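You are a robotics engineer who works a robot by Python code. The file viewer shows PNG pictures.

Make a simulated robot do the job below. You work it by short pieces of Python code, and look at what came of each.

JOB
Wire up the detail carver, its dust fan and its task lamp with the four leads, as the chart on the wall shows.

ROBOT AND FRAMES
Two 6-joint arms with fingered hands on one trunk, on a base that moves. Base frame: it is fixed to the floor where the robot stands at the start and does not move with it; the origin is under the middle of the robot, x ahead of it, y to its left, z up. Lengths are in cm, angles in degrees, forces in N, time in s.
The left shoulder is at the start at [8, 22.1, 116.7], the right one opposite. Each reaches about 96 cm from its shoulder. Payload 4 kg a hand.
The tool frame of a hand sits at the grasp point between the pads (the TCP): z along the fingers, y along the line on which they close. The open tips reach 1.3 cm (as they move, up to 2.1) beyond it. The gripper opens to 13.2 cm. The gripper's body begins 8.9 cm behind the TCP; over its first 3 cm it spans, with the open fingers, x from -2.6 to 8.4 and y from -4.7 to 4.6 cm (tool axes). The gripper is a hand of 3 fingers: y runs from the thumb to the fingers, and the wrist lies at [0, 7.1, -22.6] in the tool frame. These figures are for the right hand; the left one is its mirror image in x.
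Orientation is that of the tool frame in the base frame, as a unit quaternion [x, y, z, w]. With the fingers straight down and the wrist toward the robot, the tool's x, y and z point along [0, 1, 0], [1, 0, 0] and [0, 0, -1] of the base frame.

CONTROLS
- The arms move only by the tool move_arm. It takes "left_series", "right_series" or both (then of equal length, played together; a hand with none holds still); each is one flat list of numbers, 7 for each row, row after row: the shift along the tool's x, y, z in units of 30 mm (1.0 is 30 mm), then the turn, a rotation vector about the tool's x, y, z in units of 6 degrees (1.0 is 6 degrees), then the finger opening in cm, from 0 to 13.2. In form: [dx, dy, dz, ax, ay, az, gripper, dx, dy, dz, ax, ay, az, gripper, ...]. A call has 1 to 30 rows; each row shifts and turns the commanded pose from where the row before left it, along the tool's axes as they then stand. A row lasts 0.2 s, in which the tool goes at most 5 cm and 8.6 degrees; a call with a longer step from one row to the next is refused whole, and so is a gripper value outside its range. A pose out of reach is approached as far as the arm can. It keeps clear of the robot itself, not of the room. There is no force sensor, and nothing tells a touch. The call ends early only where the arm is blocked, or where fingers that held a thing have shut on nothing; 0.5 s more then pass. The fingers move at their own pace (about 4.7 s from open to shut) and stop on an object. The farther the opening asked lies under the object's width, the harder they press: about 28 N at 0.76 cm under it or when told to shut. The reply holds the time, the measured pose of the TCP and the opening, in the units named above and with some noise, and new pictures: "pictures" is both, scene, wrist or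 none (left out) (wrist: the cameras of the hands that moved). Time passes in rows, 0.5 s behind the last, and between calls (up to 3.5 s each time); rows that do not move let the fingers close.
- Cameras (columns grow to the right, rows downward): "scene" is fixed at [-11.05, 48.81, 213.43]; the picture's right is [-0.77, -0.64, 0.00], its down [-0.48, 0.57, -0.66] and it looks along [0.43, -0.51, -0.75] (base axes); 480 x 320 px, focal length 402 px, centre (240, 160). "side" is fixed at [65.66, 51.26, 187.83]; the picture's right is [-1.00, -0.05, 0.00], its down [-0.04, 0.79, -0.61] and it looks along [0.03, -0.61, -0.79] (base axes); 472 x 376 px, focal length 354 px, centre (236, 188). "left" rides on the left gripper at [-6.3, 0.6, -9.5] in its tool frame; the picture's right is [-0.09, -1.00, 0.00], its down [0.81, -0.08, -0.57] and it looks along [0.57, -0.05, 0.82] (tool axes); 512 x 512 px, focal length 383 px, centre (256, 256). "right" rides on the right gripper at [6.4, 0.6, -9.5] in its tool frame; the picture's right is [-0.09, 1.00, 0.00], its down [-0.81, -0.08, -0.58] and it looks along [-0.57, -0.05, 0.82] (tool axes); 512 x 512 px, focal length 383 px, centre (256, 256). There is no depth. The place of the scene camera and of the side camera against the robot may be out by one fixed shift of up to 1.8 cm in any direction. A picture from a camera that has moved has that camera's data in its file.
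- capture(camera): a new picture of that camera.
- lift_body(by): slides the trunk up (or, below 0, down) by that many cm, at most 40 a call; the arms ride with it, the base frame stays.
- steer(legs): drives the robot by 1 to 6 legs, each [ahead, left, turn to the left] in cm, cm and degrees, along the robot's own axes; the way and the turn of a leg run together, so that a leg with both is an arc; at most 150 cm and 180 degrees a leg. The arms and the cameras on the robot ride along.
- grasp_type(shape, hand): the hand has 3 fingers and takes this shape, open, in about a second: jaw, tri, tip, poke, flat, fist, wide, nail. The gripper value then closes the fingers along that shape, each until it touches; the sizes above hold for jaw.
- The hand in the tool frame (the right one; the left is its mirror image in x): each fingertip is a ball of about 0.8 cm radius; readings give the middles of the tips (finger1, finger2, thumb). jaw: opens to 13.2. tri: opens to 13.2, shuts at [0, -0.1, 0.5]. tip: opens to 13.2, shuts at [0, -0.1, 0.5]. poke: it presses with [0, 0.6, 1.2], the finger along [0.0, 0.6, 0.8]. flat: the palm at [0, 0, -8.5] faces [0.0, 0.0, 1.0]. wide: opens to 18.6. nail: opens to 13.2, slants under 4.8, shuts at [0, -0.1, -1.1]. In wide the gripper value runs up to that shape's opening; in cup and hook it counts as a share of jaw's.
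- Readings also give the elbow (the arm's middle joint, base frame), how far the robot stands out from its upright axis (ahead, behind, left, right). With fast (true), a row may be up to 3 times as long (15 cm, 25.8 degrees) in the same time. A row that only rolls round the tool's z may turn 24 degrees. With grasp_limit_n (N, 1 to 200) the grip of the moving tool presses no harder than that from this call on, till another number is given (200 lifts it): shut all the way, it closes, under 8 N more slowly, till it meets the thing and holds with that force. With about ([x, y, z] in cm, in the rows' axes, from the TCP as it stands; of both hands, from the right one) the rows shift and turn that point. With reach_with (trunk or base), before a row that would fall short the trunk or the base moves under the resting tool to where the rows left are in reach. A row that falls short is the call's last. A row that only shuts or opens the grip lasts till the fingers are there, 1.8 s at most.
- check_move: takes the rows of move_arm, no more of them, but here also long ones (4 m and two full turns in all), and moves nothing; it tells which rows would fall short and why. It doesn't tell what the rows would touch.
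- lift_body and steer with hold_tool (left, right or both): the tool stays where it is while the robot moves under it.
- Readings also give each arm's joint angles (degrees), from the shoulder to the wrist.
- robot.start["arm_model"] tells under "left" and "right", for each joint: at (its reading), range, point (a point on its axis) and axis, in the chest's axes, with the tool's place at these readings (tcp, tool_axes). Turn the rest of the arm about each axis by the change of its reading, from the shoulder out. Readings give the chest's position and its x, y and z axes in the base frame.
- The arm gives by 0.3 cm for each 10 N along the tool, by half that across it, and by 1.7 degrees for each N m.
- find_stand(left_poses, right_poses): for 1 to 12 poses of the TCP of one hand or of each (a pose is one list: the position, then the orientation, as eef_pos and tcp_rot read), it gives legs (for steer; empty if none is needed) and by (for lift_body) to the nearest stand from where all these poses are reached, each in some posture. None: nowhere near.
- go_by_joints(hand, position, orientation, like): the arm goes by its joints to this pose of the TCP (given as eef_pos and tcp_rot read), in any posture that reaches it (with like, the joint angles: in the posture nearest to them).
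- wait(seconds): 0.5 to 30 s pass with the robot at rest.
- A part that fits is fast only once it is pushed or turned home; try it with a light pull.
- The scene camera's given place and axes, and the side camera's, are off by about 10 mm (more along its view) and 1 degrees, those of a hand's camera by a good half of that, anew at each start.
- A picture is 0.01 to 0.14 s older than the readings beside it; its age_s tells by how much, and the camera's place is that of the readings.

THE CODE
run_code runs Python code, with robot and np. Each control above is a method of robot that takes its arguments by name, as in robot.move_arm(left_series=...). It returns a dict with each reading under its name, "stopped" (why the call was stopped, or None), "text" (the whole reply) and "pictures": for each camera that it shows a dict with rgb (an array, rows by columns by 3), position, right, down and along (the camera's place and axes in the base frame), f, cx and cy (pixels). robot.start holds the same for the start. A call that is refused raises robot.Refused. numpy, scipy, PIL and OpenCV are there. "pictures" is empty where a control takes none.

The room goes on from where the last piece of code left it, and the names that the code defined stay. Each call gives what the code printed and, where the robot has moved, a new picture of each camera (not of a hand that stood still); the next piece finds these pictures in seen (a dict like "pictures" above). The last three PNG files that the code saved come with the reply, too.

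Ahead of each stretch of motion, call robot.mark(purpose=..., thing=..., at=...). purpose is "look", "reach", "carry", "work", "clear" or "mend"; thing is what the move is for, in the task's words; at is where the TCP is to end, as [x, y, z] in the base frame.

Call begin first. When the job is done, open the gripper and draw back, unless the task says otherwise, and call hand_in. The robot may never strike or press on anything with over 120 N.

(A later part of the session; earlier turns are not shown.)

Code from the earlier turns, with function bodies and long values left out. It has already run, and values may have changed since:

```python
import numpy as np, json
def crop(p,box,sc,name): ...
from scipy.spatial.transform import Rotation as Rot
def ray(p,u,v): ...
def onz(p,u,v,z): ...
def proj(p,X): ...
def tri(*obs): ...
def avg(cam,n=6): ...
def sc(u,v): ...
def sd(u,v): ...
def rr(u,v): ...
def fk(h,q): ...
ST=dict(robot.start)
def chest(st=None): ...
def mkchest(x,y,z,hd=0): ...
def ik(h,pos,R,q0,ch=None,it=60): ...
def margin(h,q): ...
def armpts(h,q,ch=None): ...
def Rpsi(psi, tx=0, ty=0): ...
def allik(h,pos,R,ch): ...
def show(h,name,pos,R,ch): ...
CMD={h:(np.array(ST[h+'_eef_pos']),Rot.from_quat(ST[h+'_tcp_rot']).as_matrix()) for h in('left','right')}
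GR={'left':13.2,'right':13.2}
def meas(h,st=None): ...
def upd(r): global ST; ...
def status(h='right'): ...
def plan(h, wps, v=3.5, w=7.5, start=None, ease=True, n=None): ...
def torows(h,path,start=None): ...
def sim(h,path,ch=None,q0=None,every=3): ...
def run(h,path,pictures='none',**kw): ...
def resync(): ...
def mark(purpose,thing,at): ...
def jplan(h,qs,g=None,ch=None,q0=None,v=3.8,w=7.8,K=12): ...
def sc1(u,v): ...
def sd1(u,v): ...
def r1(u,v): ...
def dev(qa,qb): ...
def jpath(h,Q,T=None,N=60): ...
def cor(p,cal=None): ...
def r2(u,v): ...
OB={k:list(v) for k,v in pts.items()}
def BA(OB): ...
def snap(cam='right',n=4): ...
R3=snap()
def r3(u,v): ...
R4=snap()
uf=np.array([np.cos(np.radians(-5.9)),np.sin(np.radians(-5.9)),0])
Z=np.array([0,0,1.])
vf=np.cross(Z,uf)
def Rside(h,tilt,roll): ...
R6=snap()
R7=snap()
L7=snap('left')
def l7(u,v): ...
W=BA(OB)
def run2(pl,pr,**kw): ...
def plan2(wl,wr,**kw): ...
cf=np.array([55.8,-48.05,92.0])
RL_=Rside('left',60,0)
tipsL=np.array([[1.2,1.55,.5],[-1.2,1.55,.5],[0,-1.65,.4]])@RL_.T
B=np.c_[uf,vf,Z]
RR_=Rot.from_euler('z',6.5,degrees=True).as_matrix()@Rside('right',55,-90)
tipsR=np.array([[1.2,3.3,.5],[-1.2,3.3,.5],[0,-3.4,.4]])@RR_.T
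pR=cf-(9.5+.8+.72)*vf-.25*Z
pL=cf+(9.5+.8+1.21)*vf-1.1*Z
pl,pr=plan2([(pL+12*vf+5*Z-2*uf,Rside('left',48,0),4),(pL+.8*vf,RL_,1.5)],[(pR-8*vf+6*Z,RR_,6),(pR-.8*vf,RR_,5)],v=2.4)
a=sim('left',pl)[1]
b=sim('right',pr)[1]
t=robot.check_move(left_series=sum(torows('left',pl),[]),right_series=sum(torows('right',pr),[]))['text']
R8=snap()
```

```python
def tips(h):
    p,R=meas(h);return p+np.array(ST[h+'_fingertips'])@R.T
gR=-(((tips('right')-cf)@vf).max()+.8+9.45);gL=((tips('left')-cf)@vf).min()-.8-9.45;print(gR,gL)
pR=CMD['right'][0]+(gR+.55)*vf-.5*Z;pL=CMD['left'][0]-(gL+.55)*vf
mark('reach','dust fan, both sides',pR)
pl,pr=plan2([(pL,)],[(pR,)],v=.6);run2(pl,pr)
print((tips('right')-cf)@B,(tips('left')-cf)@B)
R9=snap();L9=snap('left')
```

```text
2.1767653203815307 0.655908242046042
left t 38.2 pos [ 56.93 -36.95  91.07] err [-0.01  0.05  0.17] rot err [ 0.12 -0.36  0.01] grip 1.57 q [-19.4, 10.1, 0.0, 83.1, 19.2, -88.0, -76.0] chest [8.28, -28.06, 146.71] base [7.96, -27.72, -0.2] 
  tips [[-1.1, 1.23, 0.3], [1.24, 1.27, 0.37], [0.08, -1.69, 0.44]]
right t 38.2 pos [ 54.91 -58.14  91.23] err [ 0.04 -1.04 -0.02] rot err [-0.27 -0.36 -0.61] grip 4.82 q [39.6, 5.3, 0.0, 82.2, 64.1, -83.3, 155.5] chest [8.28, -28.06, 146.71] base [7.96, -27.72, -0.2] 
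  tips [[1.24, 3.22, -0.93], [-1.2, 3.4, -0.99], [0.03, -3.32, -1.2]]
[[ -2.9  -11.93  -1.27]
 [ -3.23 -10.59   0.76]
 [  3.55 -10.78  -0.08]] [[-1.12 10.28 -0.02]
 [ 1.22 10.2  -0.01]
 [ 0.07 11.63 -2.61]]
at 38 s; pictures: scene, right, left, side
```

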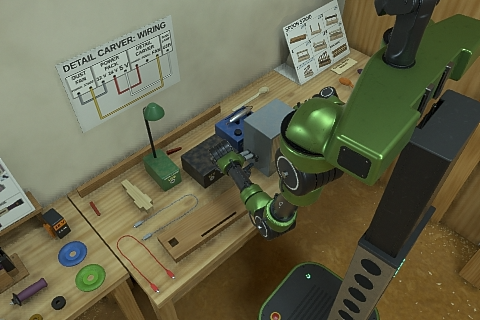

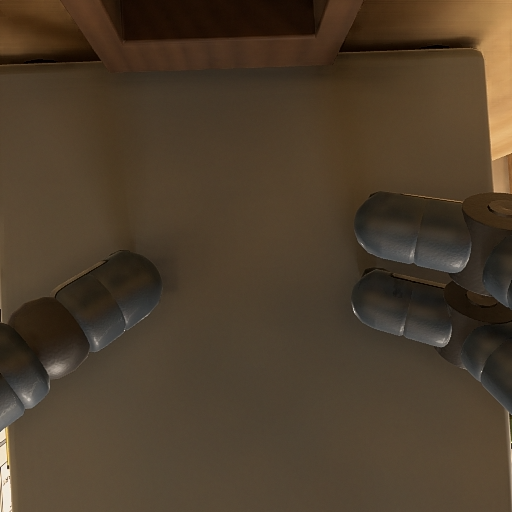

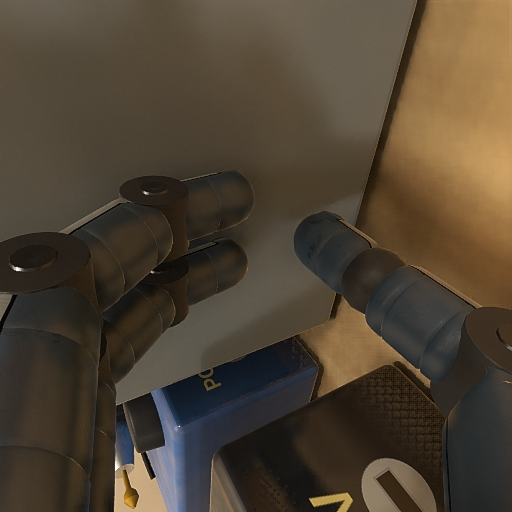

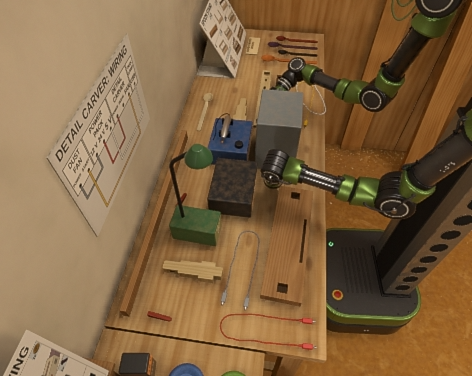

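```python
pR0=CMD['right'][0].copy();pL0=CMD['left'][0]-.45*vf
mark('carry','dust fan, out from in front of the carver sockets',pR0-13*uf)
offs=[0*Z,.25*Z,.5*Z-.3*uf,.6*Z-1*uf,.6*Z-2*uf,.6*Z-3*uf]
run2([(pL0+o,RL_,1.5) for o in offs],[(pR0+o,RR_,5) for o in offs])
print((tips('right')-cf)@B,(tips('left')-cf)@B)
```

```text
left t 40.1 pos [ 54.41 -36.45  91.47] err [ 0.5   0.69 -0.03] rot err [0.05 0.09 0.55] grip 1.52 q [-20.4, 5.9, 0.0, 89.4, 19.1, -89.7, -73.9] chest [8.52, -27.85, 146.64] base [7.97, -27.7, -0.1] 
  tips [[-1.22, 1.3, 0.47], [1.24, 1.31, 0.48], [0.08, -1.69, 0.44]]
right t 40.1 pos [ 52.29 -57.82  91.77] err [ 0.41 -1.03 -0.08] rot err [-0.17 -0.1  -1.29] grip 5.01 q [42.3, 1.3, 0.0, 88.0, 64.1, -85.9, 156.4] chest [8.52, -27.85, 146.64] base [7.97, -27.7, -0.1] 
  tips [[1.24, 3.22, -0.93], [-1.18, 3.1, -1.12], [-0.05, -3.62, -1.05]]
[[ -5.56 -11.84  -0.71]
 [ -5.56 -10.6    1.37]
 [  1.19 -10.58   0.42]] [[-3.78 10.33  0.36]
 [-1.32 10.34  0.36]
 [-2.5  11.86 -2.21]]
at 40 s; pictures: scene, right, left, side
```

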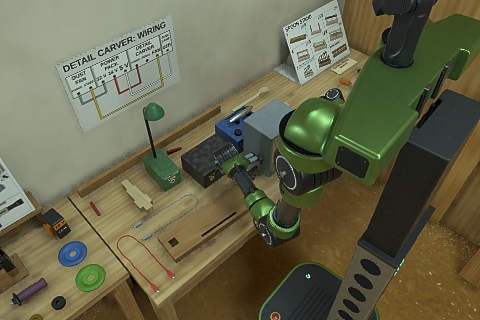

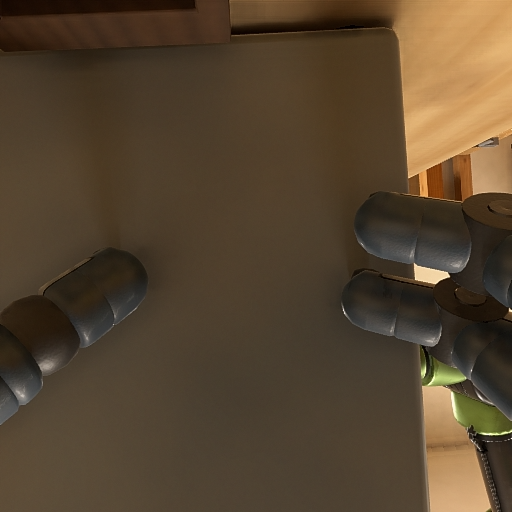

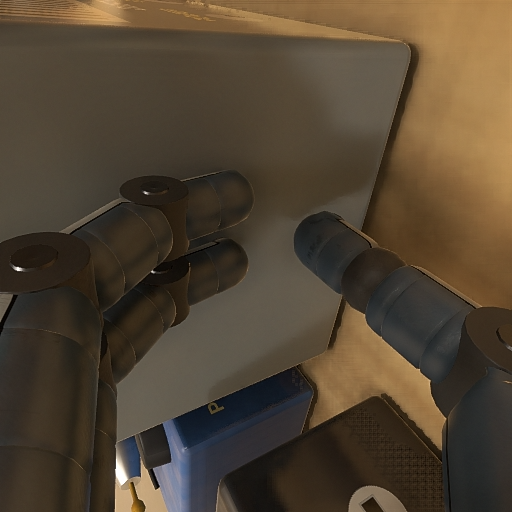

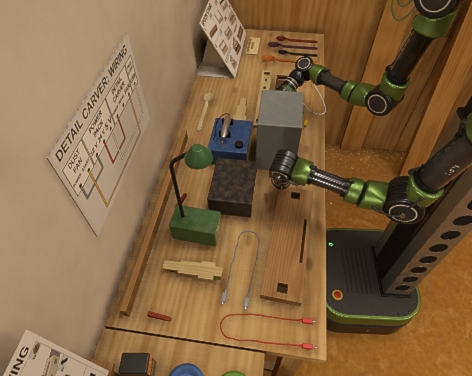

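```python
for n,(uv,z) in dict(carFRb=((270,253),85.3),carFRt=((273,305),93.6),fanBRb=((297,240),85.3),fanFRb=((429,230.5),85.3),dark=((336,230),87),dark2=((386,228),87),light=((309,209),87)).items(): print(n,(onz(cor(R7),*uv,z)-cf)@B)
print((tri((cor(R7),297,240),(cor(R8),14,85))[0]-cf)@B,(tri((cor(R7),429,230.5),(cor(R8),442,68),(cor(R9),484,48))[0]-cf)@B)
RH=Rot.from_euler('z',19.5,degrees=True).as_matrix()@Rside('right',55,-90)
tl=np.array([[1.2,3.3,-.95],[-1.2,3.35,-.95],[0,-3.4,-1.05]]);print(tl@RH.T@B)
show('right','hook',cf+B@[8.6,-9.0,0]-RH@tl[2],RH,chest())
show('right','hook',cf+B@[8.6-14,-8.0,0]-RH@tl[2],RH,chest())
show('left','g',pL0-19*uf,RL_,chest())
```

```text
carFRb [10.59 -7.7  -6.7 ]
carFRt [10.56 -7.05  1.6 ]
fanBRb [ 7.4  -9.23 -6.7 ]
fanFRb [-7.38 -9.22 -6.7 ]
dark [  3.33 -11.22  -5.  ]
dark2 [ -1.97 -11.02  -5.  ]
light [  6.18 -14.    -5.  ]
[ 7.4  -9.32 -6.53] [-7.37 -9.32 -6.57]
[[-2.62 -2.48 -0.44]
 [-3.13 -1.2   1.53]
 [ 3.49  0.32  0.6 ]]
right hook 
    [ 33.  20.   0.  63.  64. -88. 148.] m 24 elbow [ 30. -59. 113.] wrist [ 57. -77. 104.]
    [  33.   20.    0.   63. -116.   88.  -32.] m 27 elbow [ 30. -59. 113.] wrist [ 57. -77. 104.]
right hook 
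    [ 42.  -1.   0.  90.  63. -99. 150.] m 16 elbow [ 18. -52. 109.] wrist [ 44. -75. 104.]
    [  42.   -1.    0.   90. -117.   99.  -30.] m 16 elbow [ 18. -52. 109.] wrist [ 44. -75. 104.]
left g 
    [-30. -17.   0. 111.  18. -86. -65.] m 29 elbow [ 10.  -2. 110.] wrist [ 40. -20. 108.]
    [ -30.  -17.    0.  111. -162.   86.  115.] m 2 elbow [ 10.  -2. 110.] wrist [ 40. -20. 108.]
at 40 s; pictures: none, as the robot has not moved
```

```python
pH=cf+B@[8.7,-8.9,0]-RH@tl[2]
pG=pL0-4.6*uf
mark('mend','dust fan, hook the thumb behind its rear edge',pH)
cl,cr=CMD['left'][0],CMD['right'][0]
pl,pr=plan2([(cl+1.3*vf,),(pG+1.3*vf,),(pG+.9*vf,)],[(cr-1.8*vf,),(pH-2.2*vf+.3*uf,RH),(pH-.2*vf+.2*uf,RH)],v=1.6)
pl+= [(pG+.5*vf,RL_,1.5),(pG+.3*vf,RL_,1.5)];pr+=[(pH+.2*vf-.2*uf,RH,5),(pH+.4*vf-.7*uf,RH,5)]
run2(pl,pr)
print((tips('right')-cf)@B,(tips('left')-cf)@B)
Ra=snap();crop(Ra,(0,0,512,512),1,'a.png')
if ((tips('right')-cf)@B)[2,1]>-9.4:
    pR0=CMD['right'][0].copy();pL1=CMD['left'][0].copy()
    mark('carry','dust fan, out from in front of the carver sockets',pR0-13*uf)
    offs=[-d*uf+.04*d*vf for d in(.4,1,1.8,2.6,3.4,4)]
    run2([(pL1+o,RL_,1.5) for o in offs],[(pR0+o,RH,5) for o in offs])
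    print((tips('right')-cf)@B,(tips('left')-cf)@B)
```

```text
left t 42.9 pos [ 52.46 -36.52  91.02] err [0.11 0.16 0.12] rot err [-0.05  0.1  -0.11] grip 1.57 q [-21.1, 3.5, 0.0, 91.2, 19.3, -89.1, -73.9] chest [8.39, -27.72, 146.52] base [7.96, -27.7, -0.1] 
  tips [[-1.2, 1.36, 0.43], [1.22, 1.29, 0.44], [0.08, -1.69, 0.44]]
right t 42.9 pos [ 59.72 -57.62  91.36] err [ 0.34 -0.33 -0.04] rot err [ 0.22 -0.42  0.27] grip 4.95 q [33.5, 19.1, 0.0, 63.5, 64.2, -88.5, 148.0] chest [8.39, -27.72, 146.52] base [7.96, -27.7, -0.1] 
  tips [[1.24, 3.22, -0.93], [-1.16, 3.18, -1.09], [-0.02, -3.47, -1.09]]
[[  2.35 -11.59  -1.15]
 [  1.96 -10.41   0.91]
 [  8.44  -8.77   0.03]] [[-5.71 10.08 -0.01]
 [-3.29 10.1  -0.08]
 [-4.43 11.59 -2.66]]
left t 44.8 pos [ 48.59 -35.67  90.78] err [ 0.2   0.44 -0.12] rot err [0.05 0.11 0.14] grip 1.57 q [-22.3, -2.6, 0.0, 97.9, 19.1, -89.4, -72.5] chest [8.62, -27.82, 146.6] base [7.95, -27.7, -0.2] 
  tips [[-1.2, 1.36, 0.49], [1.23, 1.51, 0.5], [0.08, -1.69, 0.44]]
right t 44.8 pos [ 56.04 -57.53  91.49] err [ 0.63 -0.81  0.09] rot err [-0.   -0.37 -0.24] grip 5.05 q [36.1, 13.1, 0.0, 72.6, 63.9, -91.4, 149.7] chest [8.62, -27.82, 146.6] base [7.95, -27.7, -0.2] 
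  tips [[1.24, 3.22, -0.93], [-1.18, 3.79, -0.93], [-0.02, -3.39, -0.99]]
[[ -1.34 -11.86  -1.01]
 [ -2.35 -10.74   0.97]
 [  4.67  -9.04   0.1 ]] [[-9.64 10.47 -0.29]
 [-7.21 10.39 -0.17]
 [-8.37 12.04 -2.9 ]]
at 45 s; pictures: scene, right, left, side, a.png
```

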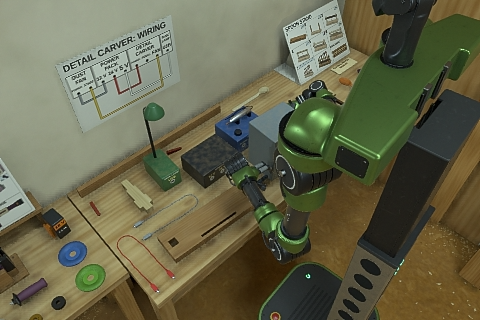

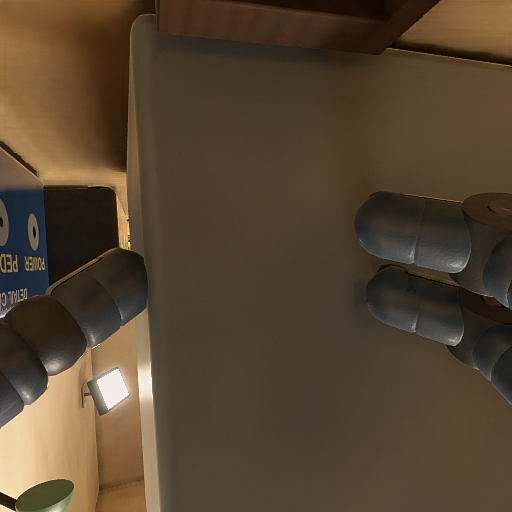

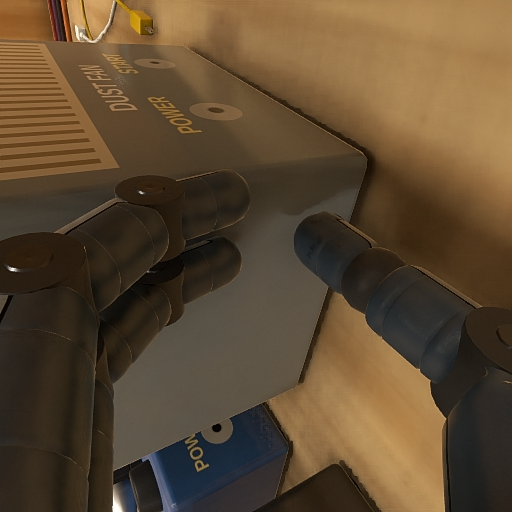

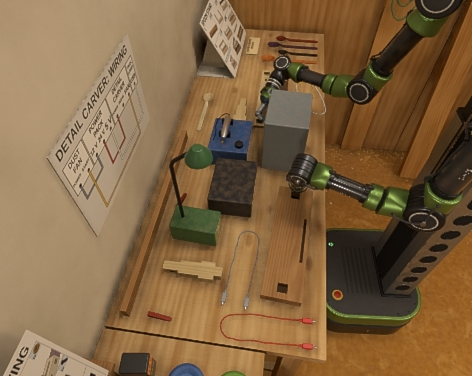

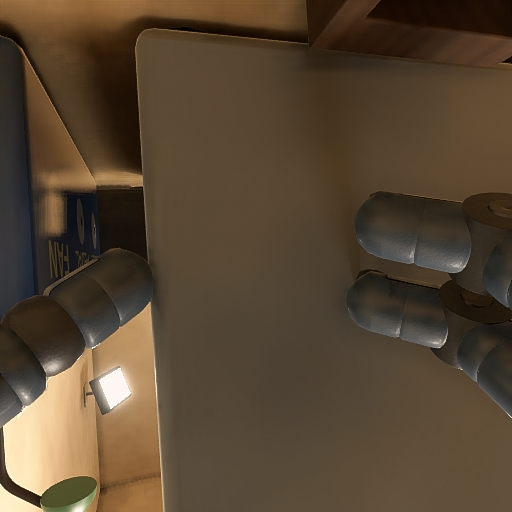

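```python
Lb=snap('left');Rb=snap()
pR0=CMD['right'][0].copy();pL1=CMD['left'][0].copy()
ds=[.5,1.3,2.3,3.4,4.5,5.6,6.7,7.8,8.8,9.4]
run2([(pL1-(d-min(.9,.3*d))*uf+(.05*d-min(.25,.1*d))*vf,RL_,1.5) for d in ds],[(pR0-d*uf+.05*d*vf,RH,5) for d in ds])
print((tips('right')-cf)@B,(tips('left')-cf)@B)
Dc=snap('side');Lc=snap('left');Rc=snap();crop(Dc,(200,70,340,190),8,'b.png')
```

```text
left t 47.4 pos [ 39.94 -34.18  90.87] err [-0.02  0.84 -0.03] rot err [ 0.15  0.25 -0.08] grip 1.62 q [-26.2, -15.2, 0.0, 109.6, 18.7, -87.4, -69.3] chest [8.54, -27.8, 146.63] base [7.94, -27.7, -0.2] 
  tips [[-1.18, 1.33, 0.41], [1.3, 1.6, 0.5], [0.08, -1.69, 0.44]]
right t 47.4 pos [ 46.73 -56.53  91.47] err [ 0.62 -1.24  0.07] rot err [-0.06 -0.45  0.09] grip 4.61 q [42.9, 0.6, 0.0, 88.0, 63.6, -99.3, 149.1] chest [8.54, -27.8, 146.63] base [7.94, -27.7, -0.2] 
  tips [[1.24, 3.22, -0.93], [-1.29, 3.41, -1.03], [0.03, -3.12, -1.15]]
[[-10.69 -11.83  -1.03]
 [-11.34 -10.61   1.09]
 [ -4.89  -9.22   0.13]] [[-18.38  11.15  -0.18]
 [-15.9   10.93  -0.  ]
 [-17.13  12.63  -2.81]]
at 47 s; pictures: scene, right, left, side, b.png
```

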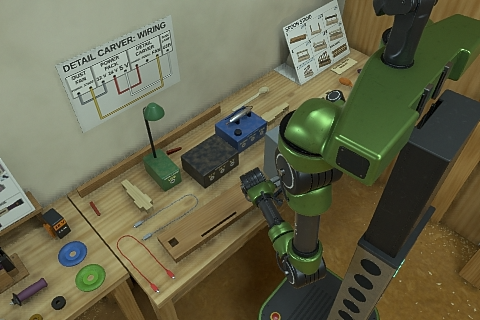

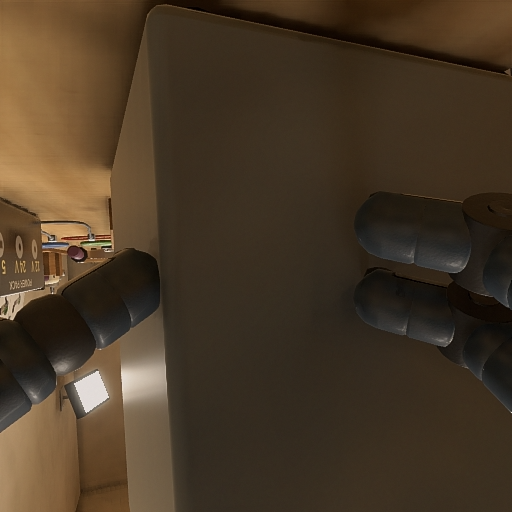

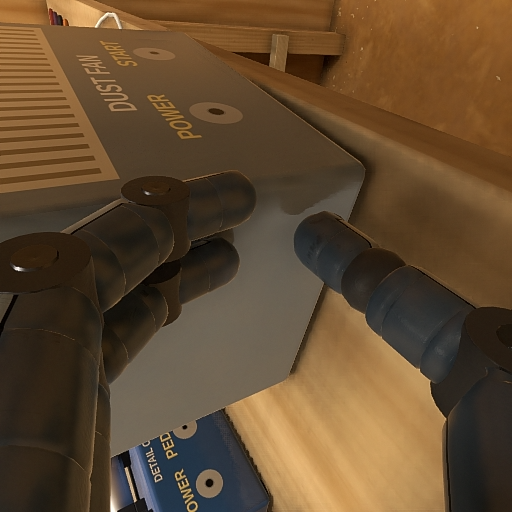

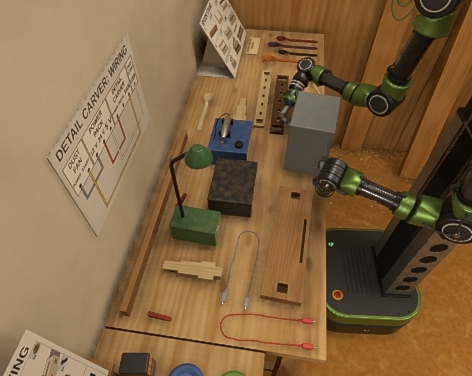

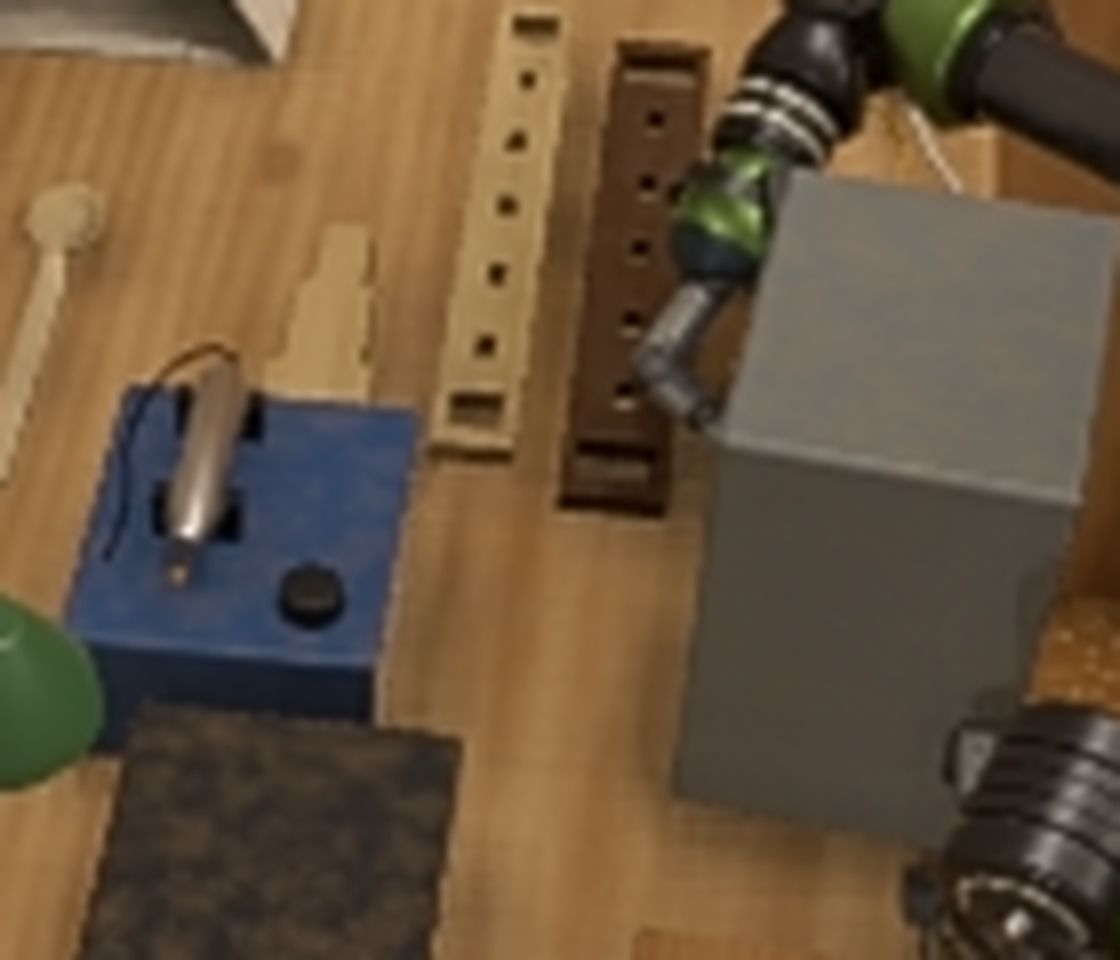

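```python
mark('clear','dust fan',(50,-66,113))
cl,cr=CMD['left'][0],CMD['right'][0]
pl,pr=plan2([(cl+3*vf,),((36,-14,98),Rside('left',45,0)),((38,8,102),Rpsi(-85,0,18))],[(cr-3*vf+1.0*uf,),((49,-65,100),Rpsi(195,0,-35),4.2),((51,-66,112),Rpsi(205,0,-8),3.2)],v=3.2)
a=sim('left',pl)[1];b=sim('right',pr)[1]
t=robot.check_move(left_series=sum(torows('left',pl),[]),right_series=sum(torows('right',pr),[]))['text'];print(t)
if min(a,b)>1 and 'every row' in t: run2(pl,pr)
Rd=snap();Ld=snap('left');Dd=snap('side')
print([onz(cor(Dc),200+u/8,70+v/8,108) for u,v in[(720,442),(1080,508),(1120,226),(790,168)]])
FAN=dict(c=np.array([43.8,-46.2,96.4]),a=-12)
def fandist(P):
    R=Rot.from_euler('z',FAN['a'],degrees=True).as_matrix();d=np.abs((P-FAN['c'])@R)-[7.5,9.5,11.5]
    return np.linalg.norm(np.maximum(d,0),axis=-1)
def armclear(h,q,ch=None):
    A=armpts(h,q,ch);s=np.linspace(0,1,14)[:,None]
    return min(fandist(A[4]+(A[5]-A[4])*s).min()-4,fandist(A[3]+(A[4]-A[3])*s).min()-6,fandist(A[5])-6)
poses=[((49.8,24.3,84.6),Rpsi(-93),120),((62,-26,87.7),Rpsi(84),-100),((64.5,-43,87.7),Rpsi(84),-100),((62.3,-43,87.7),Rpsi(84),-100),((72.6,11,84.6),Rpsi(170),-120)]
res=[]
for x in(8,14,20):
 for y in(-20,-12,-4,4):
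  for hd in(0,20,35):
   for z in(141,146.7,152):
    ch=mkchest(x,y,z,hd);m=99;cl_=99
    for p,R,q7 in poses:
        q,e=ik('right',p,R,[0,25,0,70,np.sign(q7)*35,-80,q7],ch,it=30)
        if e>.1: m=-99;break
        m=min(m,margin('right',q),q[3]-22);cl_=min(cl_,armclear('right',q,ch))
    if m>0: res.append((x,y,hd,z,round(m),round(cl_,1)))
for r in res: print(r)
```

```text
0 [ 40.2 -33.5  90.9] [-25. -15.   0. 110.  19. -88. -71.] e 0.01 m 27 elb [ 11.  -3. 110.] wr [ 42. -18. 108.]
3 [ 38.9 -25.1  92.8] [-12. -21.   0. 120.  14. -97. -82.] e 0.0 m 18 elb [  7.  -4. 110.] wr [ 40. -11. 112.]
6 [ 36.3 -17.   97. ] [   2.  -25.    0.  132.    8. -108.  -95.] e 0.0 m 7 elb [  4.  -6. 111.] wr [ 38.  -5. 117.]
9 [36.1 -8.4 99.3] [  12.  -28.    0.  141.   -6. -109. -105.] e 0.0 m 6 elb [  3.  -9. 112.] wr [ 35.  -2. 122.]
12 [ 36.6   0.4 101.1] [  18.  -30.    0.  147.  -22.  -99. -109.] e 0.0 m 0 elb [  1. -10. 112.] wr [ 32.  -1. 124.]
15 [ 38.   8. 102.] [  22.  -31.    0.  146.  -33.  -86. -106.] e 0.0 m 1 elb [  1. -12. 113.] wr [ 32.   0. 123.]
0 [ 46.3 -56.2  91.4] [ 43.   0.   0.  88.  63. -99. 149.] e 0.0 m 16 elb [ 19. -53. 109.] wr [ 44. -76. 104.]
3 [ 47.4 -60.7  92.5] [  45.    4.    0.   88.   60. -101.  147.] e 0.0 m 14 elb [ 21. -55. 109.] wr [ 45. -79. 107.]
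6 [ 48.5 -64.1  97.3] [  46.    6.    0.   98.   56. -105.  150.] e 0.0 m 10 elb [ 22. -56. 110.] wr [ 45. -80. 115.]
9 [ 49.4 -65.3 102.3] [  43.    8.    0.  109.   52. -108.  151.] e 0.0 m 7 elb [ 22. -56. 110.] wr [ 46. -78. 122.]
12 [ 50.3 -65.9 107.4] [  40.   10.    0.  119.   47. -112.  150.] e 0.0 m 3 elb [ 24. -56. 110.] wr [ 46. -75. 129.]
15 [ 51. -66. 112.] [  36.   13.    0.  127.   43. -116.  149.] e 0.0 m -1 elb [ 26. -57. 111.] wr [ 46. -72. 134.]
left hand would fall short: row 12, 13, 14, 15, 16 (row 12: the arm would meet the robot's body; short by 3.0 cm and 7.0 degrees; no clear posture reaches the last pose from here; it does with the base 0.0 cm ahead and 10.0 to the left; it does with the tool turned by [14.0, 1.0, 5.0] degrees about the base axes; with reach_with the robot looks for a place from which the rows are in reach)
left fingertips at the last pose, as now bent (base frame): [[37.1, 6.6, 101.2], [39.4, 6.5, 101.9], [38.0, 9.7, 101.6]]
right fingertips at the last pose, as now bent (base frame): [[48.6, -68.8, 112.5], [47.5, -66.7, 112.9], [53.9, -65.0, 112.9]]
[array([ 53.15, -39.09, 108.  ]), array([ 38.79, -35.6 , 108.  ]), array([ 34.8 , -53.75, 108.  ]), array([ 49.14, -57.5 , 108.  ])]
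(8, -20, 35, 146.7, 1, np.float64(-5.0))
(8, -12, 35, 141, 1, np.float64(0.1))
(8, -12, 35, 146.7, 8, np.float64(0.2))
(8, -12, 35, 152, 15, np.float64(0.7))
(8, -4, 0, 141, 5, np.float64(-1.5))
(8, -4, 20, 141, 5, np.float64(1.3))
(8, -4, 20, 146.7, 12, np.float64(1.4))
(8, -4, 20, 152, 13, np.float64(2.1))
(8, -4, 35, 141, 9, np.float64(2.8))
(8, -4, 35, 146.7, 16, np.float64(2.9))
(8, -4, 35, 152, 23, np.float64(3.2))
(8, 4, 0, 141, 11, np.float64(1.9))
(8, 4, 0, 146.7, 16, np.float64(2.2))
(8, 4, 20, 141, 13, np.float64(3.0))
(8, 4, 20, 146.7, 20, np.float64(3.2))
(8, 4, 20, 152, 27, np.float64(3.5))
(8, 4, 35, 141, 17, np.float64(3.9))
(8, 4, 35, 146.7, 24, np.float64(4.1))
(8, 4, 35, 152, 31, np.float64(4.4))
(14, -12, 20, 146.7, 3, np.float64(-2.4))
(14, -12, 20, 152, 2, np.float64(-1.5))
(14, -12, 35, 146.7, 7, np.float64(1.4))
(14, -12, 35, 152, 14, np.float64(1.8))
(14, -4, 0, 141, 2, np.float64(-0.9))
(14, -4, 0, 146.7, 9, np.float64(-0.9))
(14, -4, 20, 141, 4, np.float64(2.1))
(14, -4, 20, 146.7, 11, np.float64(2.2))
(14, -4, 20, 152, 18, np.float64(2.6))
(14, -4, 35, 141, 10, np.float64(3.4))
(14, -4, 35, 146.7, 17, np.float64(3.5))
(14, -4, 35, 152, 22, np.float64(3.7))
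(14, 4, 0, 141, 9, np.float64(2.3))
(14, 4, 0, 146.7, 16, np.float64(2.5))
(14, 4, 0, 152, 21, np.float64(2.9))
(14, 4, 20, 141, 13, np.float64(3.5))
(14, 4, 20, 146.7, 20, np.float64(3.6))
(14, 4, 20, 152, 27, np.float64(3.9))
(14, 4, 35, 141, 19, np.float64(4.5))
(14, 4, 35, 146.7, 25, np.float64(4.5))
(14, 4, 35, 152, 29, np.float64(4.5))
(20, -20, 35, 152, 3, np.float64(-2.2))
(20, -12, 0, 146.7, 0, np.float64(-5.3))
(20, -12, 20, 146.7, 1, np.float64(-1.5))
(20, -12, 20, 152, 8, np.float64(-0.7))
(20, -12, 35, 146.7, 5, np.float64(2.5))
(20, -12, 35, 152, 7, np.float64(2.9))
(20, -4, 0, 141, 0, np.float64(-0.0))
(20, -4, 0, 146.7, 7, np.float64(0.0))
(20, -4, 0, 152, 14, np.float64(0.6))
(20, -4, 20, 141, 4, np.float64(2.7))
(20, -4, 20, 146.7, 11, np.float64(2.8))
(20, -4, 20, 152, 16, np.float64(3.1))
(20, -4, 35, 141, 6, np.float64(4.1))
(20, -4, 35, 146.7, 8, np.float64(4.2))
(20, -4, 35, 152, 10, np.float64(4.5))
(20, 4, 0, 141, 8, np.float64(2.8))
(20, 4, 0, 146.7, 16, np.float64(2.9))
(20, 4, 0, 152, 22, np.float64(3.2))
(20, 4, 20, 141, 14, np.float64(4.1))
(20, 4, 20, 146.7, 18, np.float64(4.2))
(20, 4, 20, 152, 21, np.float64(4.5))
(20, 4, 35, 141, 11, np.float64(4.5))
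(20, 4, 35, 146.7, 14, np.float64(4.5))
(20, 4, 35, 152, 16, np.float64(4.5))
at 47 s; pictures: scene, side
```

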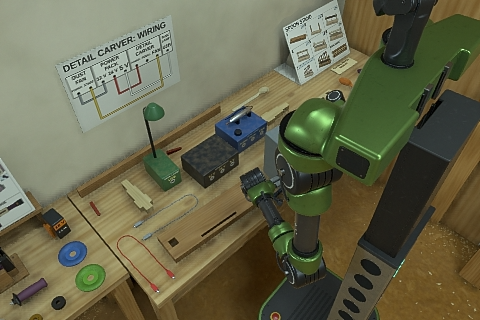

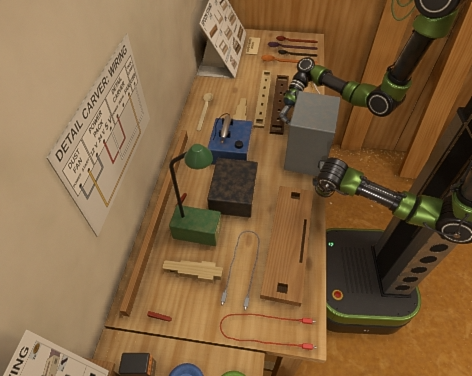

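```python
mark('clear','dust fan',(52,-66,109))
pl,pr=plan2([(cl+3*vf,),((40,-12,95),Rside('left',45,0)),((41,17,98),Rpsi(-85,0,18))],[(cr-3*vf+1.0*uf,),((49.5,-65,99),Rpsi(195,0,-35),4.2),((52,-66,109),Rpsi(205,0,-8),3.0)],v=3.4)
a=sim('left',pl,every=0)[1];b=sim('right',pr,every=0)[1];print(a,b)
t=robot.check_move(left_series=sum(torows('left',pl),[]),right_series=sum(torows('right',pr),[]))['text'];print(t)
if min(a,b)>1 and 'every row' in t:
    run2(pl,pr)
    Rd=snap();Ld=snap('left')
    mark('reach','red lead, first plug',(49.8,24.3,84.6))
    upd(robot.lift_body(by=5.5));resync();Re=snap()
    upd(robot.steer(legs=[[5,29.5,20]]));resync();status();Rf_=snap();crop(Rd,(0,0,512,512),2,'a.png')
```

```text
7.529688409200531 3.6685320385889355
every row is in reach
left fingertips at the last pose, as now bent (base frame): [[40.1, 15.6, 97.2], [42.4, 15.5, 97.9], [41.0, 18.7, 97.6]]
right fingertips at the last pose, as now bent (base frame): [[49.6, -68.8, 109.5], [48.5, -66.7, 110.0], [54.9, -65.0, 109.9]]
left t 51.5 pos [40.7  17.13 98.1 ] err [-0.3   0.13  0.1 ] rot err [ 0.02 -0.08 -0.01] grip 1.63 q [39.9, -20.2, 0.0, 132.4, -23.9, -75.8, -119.7] chest [8.18, -27.75, 146.64] base [7.96, -27.7, -0.2] 
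  tips [[-1.21, 1.63, 0.48], [1.3, 1.6, 0.5], [0.08, -1.69, 0.44]]
right t 51.5 pos [ 52.03 -66.27 108.91] err [ 0.03 -0.27 -0.09] rot err [ 0.06 -0.01 -0.12] grip 2.95 q [35.5, 10.5, 0.0, 123.1, 41.1, -111.3, 145.4] chest [8.18, -27.75, 146.64] base [7.96, -27.7, -0.2] 
  tips [[1.19, 2.31, -1.06], [-1.19, 2.23, -1.04], [0.0, -2.41, -1.27]]
right t 55.3 pos [ 62.55 -18.87 114.53] err [0. 0. 0.] rot err [0. 0. 0.] grip 2.95 q [35.5, 10.6, 0.0, 123.1, 41.1, -111.3, 145.5] chest [8.01, 2.11, 152.17] base [7.83, 1.93, 20.1] 
  tips [[1.19, 2.31, -1.06], [-1.19, 2.23, -1.04], [0.0, -2.41, -1.27]]
at 55 s; pictures: scene, right, left, side, a.png
```

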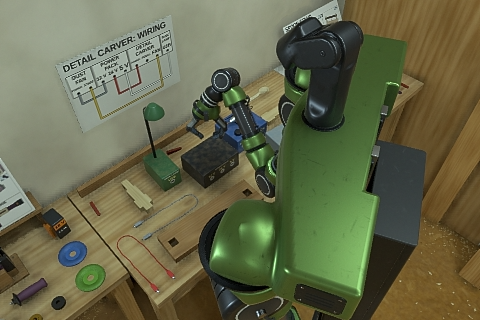

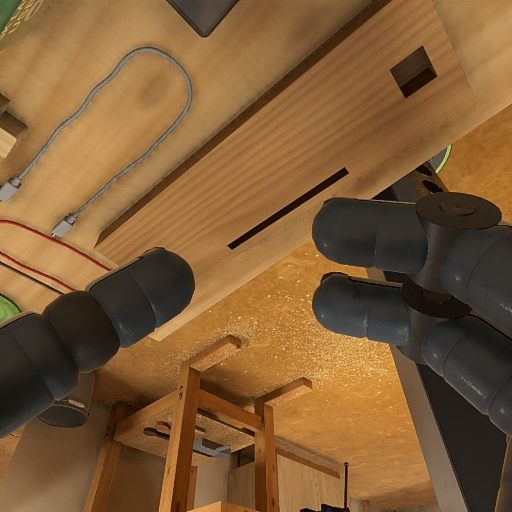

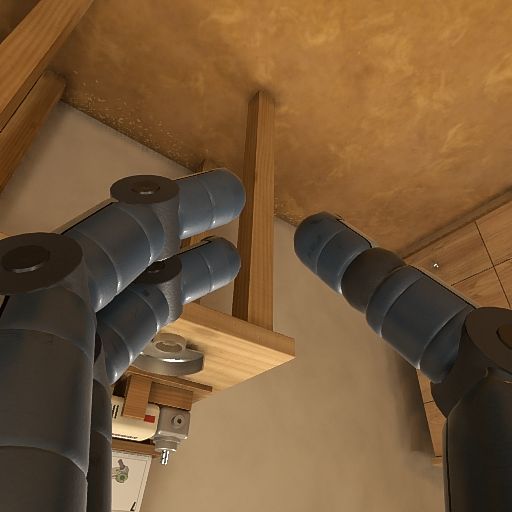

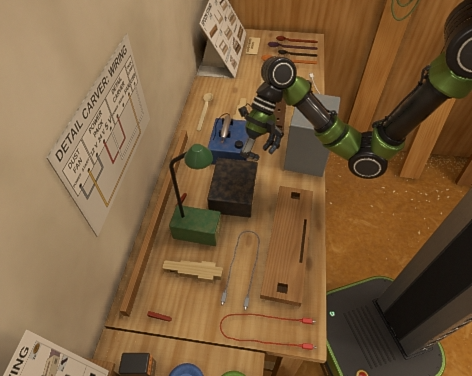

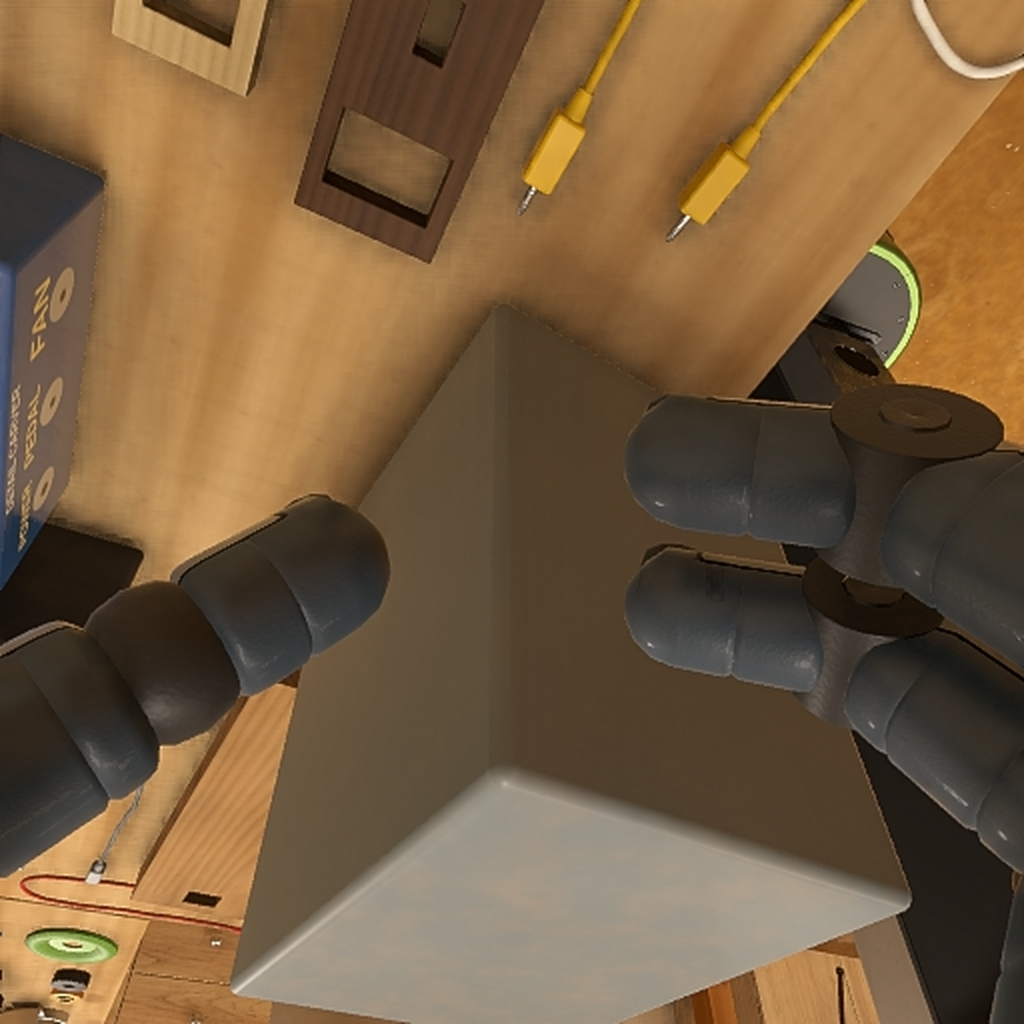

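```python
ZB=84.9
c4=np.array([onz(cor(L7),270+u/8,85+v/8,86.1) for u,v in[(968,412),(1095,440),(932,682),(822,660)]]);print(c4,c4.mean(0))
d=(c4[0]+c4[1]-c4[2]-c4[3]);print(np.degrees(np.arctan2(d[1],d[0])))
Rg=Rpsi(-92);pg=np.array([49.7,24.3,84.6])
mark('reach','red lead, first plug',pg)
pr=plan('right',[(pg+[2,-9,14],Rpsi(-100)),(pg+6*Z,Rg)],v=4.2);m=sim('right',pr)[1]
if m>1: run('right',pr)
P1=snap();crop(P1,(0,0,512,512),2,'a.png')
```

```text
[[47.4  23.62 86.1 ]
 [47.45 24.78 86.1 ]
 [50.15 24.6  86.1 ]
 [50.11 23.53 86.1 ]] [48.78 24.13 86.1 ]
177.11277618864636
0 [ 61.8 -17.  114.1] [  33.    9.    0.  124.   40. -110.  145.] e 0.0 m 5 elb [ 32. -18. 116.] wr [ 59. -24. 136.]
3 [ 58.   -6.  110.4] [  15.    0.    0.  128.   35. -102.  145.] e 0.0 m 13 elb [ 27. -16. 115.] wr [ 56. -13. 133.]
6 [ 54.7   4.3 105.3] [ -4.  -4.   0. 123.  29. -89. 144.] e 0.0 m 24 elb [ 24. -16. 115.] wr [ 53.  -3. 128.]
9 [52.  14.  99.5] [-19.  -2.   0. 111.  25. -77. 142.] e 0.0 m 30 elb [ 25. -14. 115.] wr [ 51.   7. 122.]
12 [50.  22.9 92. ] [-30.   5.   0.  90.  25. -64. 138.] e 0.0 m 34 elb [ 27. -11. 115.] wr [ 50.  16. 115.]
13 [49.7 24.3 90.6] [-31.   7.   0.  86.  26. -61. 137.] e 0.0 m 35 elb [ 28. -10. 115.] wr [ 49.  17. 113.]
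right t 58.7 pos [49.76 24.41 90.5 ] err [ 0.06  0.11 -0.1 ] rot err [ 0.11 -0.12 -0.18] grip 2.95 q [-31.6, 6.5, 0.0, 86.2, 25.9, -61.0, 137.4] chest [8.13, 2.03, 152.11] base [7.83, 1.92, 20.1] 
  tips [[1.19, 2.31, -1.06], [-1.19, 2.23, -1.04], [0.0, -2.41, -1.27]]
at 59 s; pictures: scene, right, side, a.png
```

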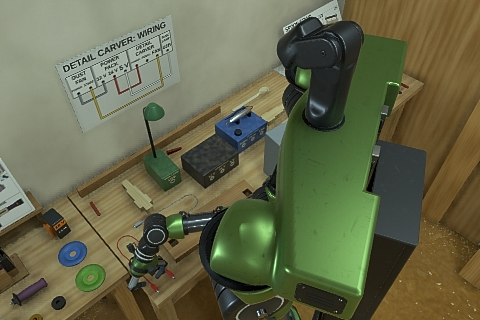

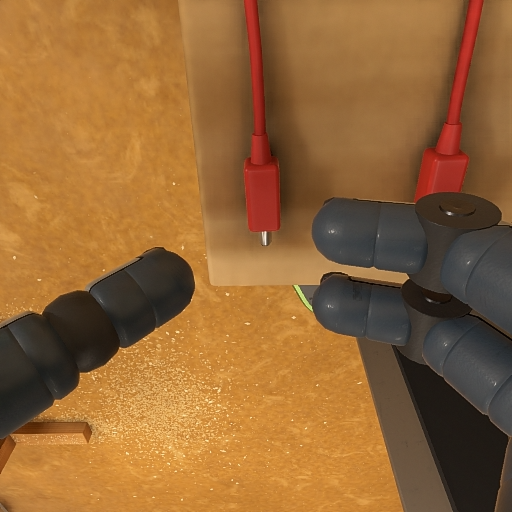

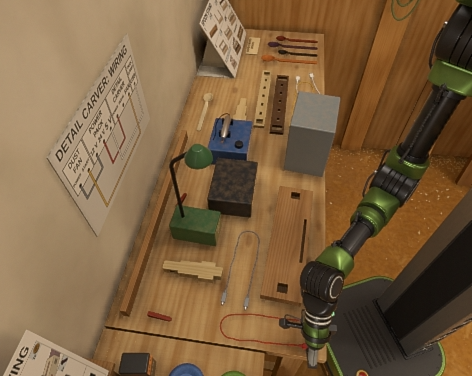

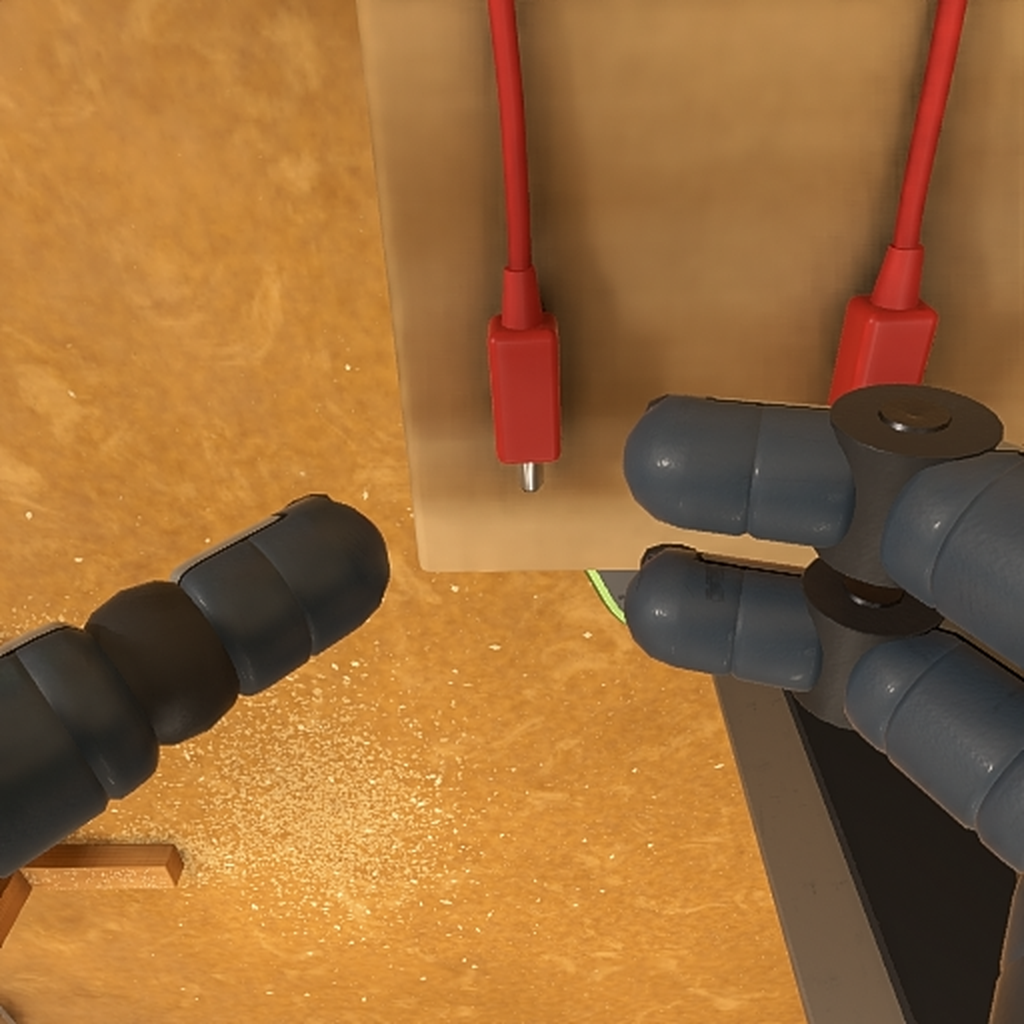

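```python
print(np.array([robot.capture(camera='right')['pictures']['right']['position'] for i in range(5)]))
def mount(p):
    t,R=p['tcp'];M=np.c_[p['right'],p['down'],p['along']];return R.T@(p['position']-t),R.T@M
RS=[R3,R4,R6,R7,R8,R9,Ra,Rb,Rc,Rd,Re,Rf_,P1]
ms=[mount(p) for p in RS];print(np.array([m[0] for m in ms]))
MT=np.mean([m[0] for m in ms],0);MR=Rot.from_matrix([m[1] for m in ms]).mean().as_matrix();print(MT,MR)
TC=dict(position=MT,right=MR[:,0],down=MR[:,1],along=MR[:,2],f=P1['f'],cx=256.,cy=256.,cam='right')
for t in ST['right_fingertips']: print(proj(TC,t)*2,proj(cor(TC),t)*2, 2*.8*383/np.linalg.norm(t-cor(TC)['position']))
crop(P1,(130,130,400,350),4,'a.png');crop(Re,(0,0,512,512),2,'b.png');crop(Rf_,(0,0,512,512),2,'c.png')
```

```text
[[55.98 23.53 99.98]
 [55.98 23.53 99.98]
 [55.98 23.53 99.98]
 [55.98 23.53 99.98]
 [55.98 23.53 99.98]]
[[ 6.36  0.57 -9.51]
 [ 6.38  0.5  -9.56]
 [ 6.5   0.56 -9.56]
 [ 6.49  0.55 -9.38]
 [ 6.44  0.57 -9.55]
 [ 6.38  0.5  -9.43]
 [ 6.43  0.5  -9.41]
 [ 6.55  0.47 -9.48]
 [ 6.31  0.63 -9.5 ]
 [ 6.25  0.58 -9.53]
 [ 6.45  0.53 -9.56]
 [ 6.19  0.68 -9.49]
 [ 6.27  0.62 -9.47]]
[ 6.38  0.56 -9.49] [[-0.09 -0.81 -0.57]
 [ 1.   -0.08 -0.05]
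 [-0.   -0.58  0.82]]
[685.89 452.48] [688.27 444.91] 67.39187683662757
[673.99 592.44] [673.4  599.88] 58.41471026975227
[339.78 562.1 ] [305.99 562.23] 61.670236083034226
at 59 s; pictures: a.png, b.png, c.png
```

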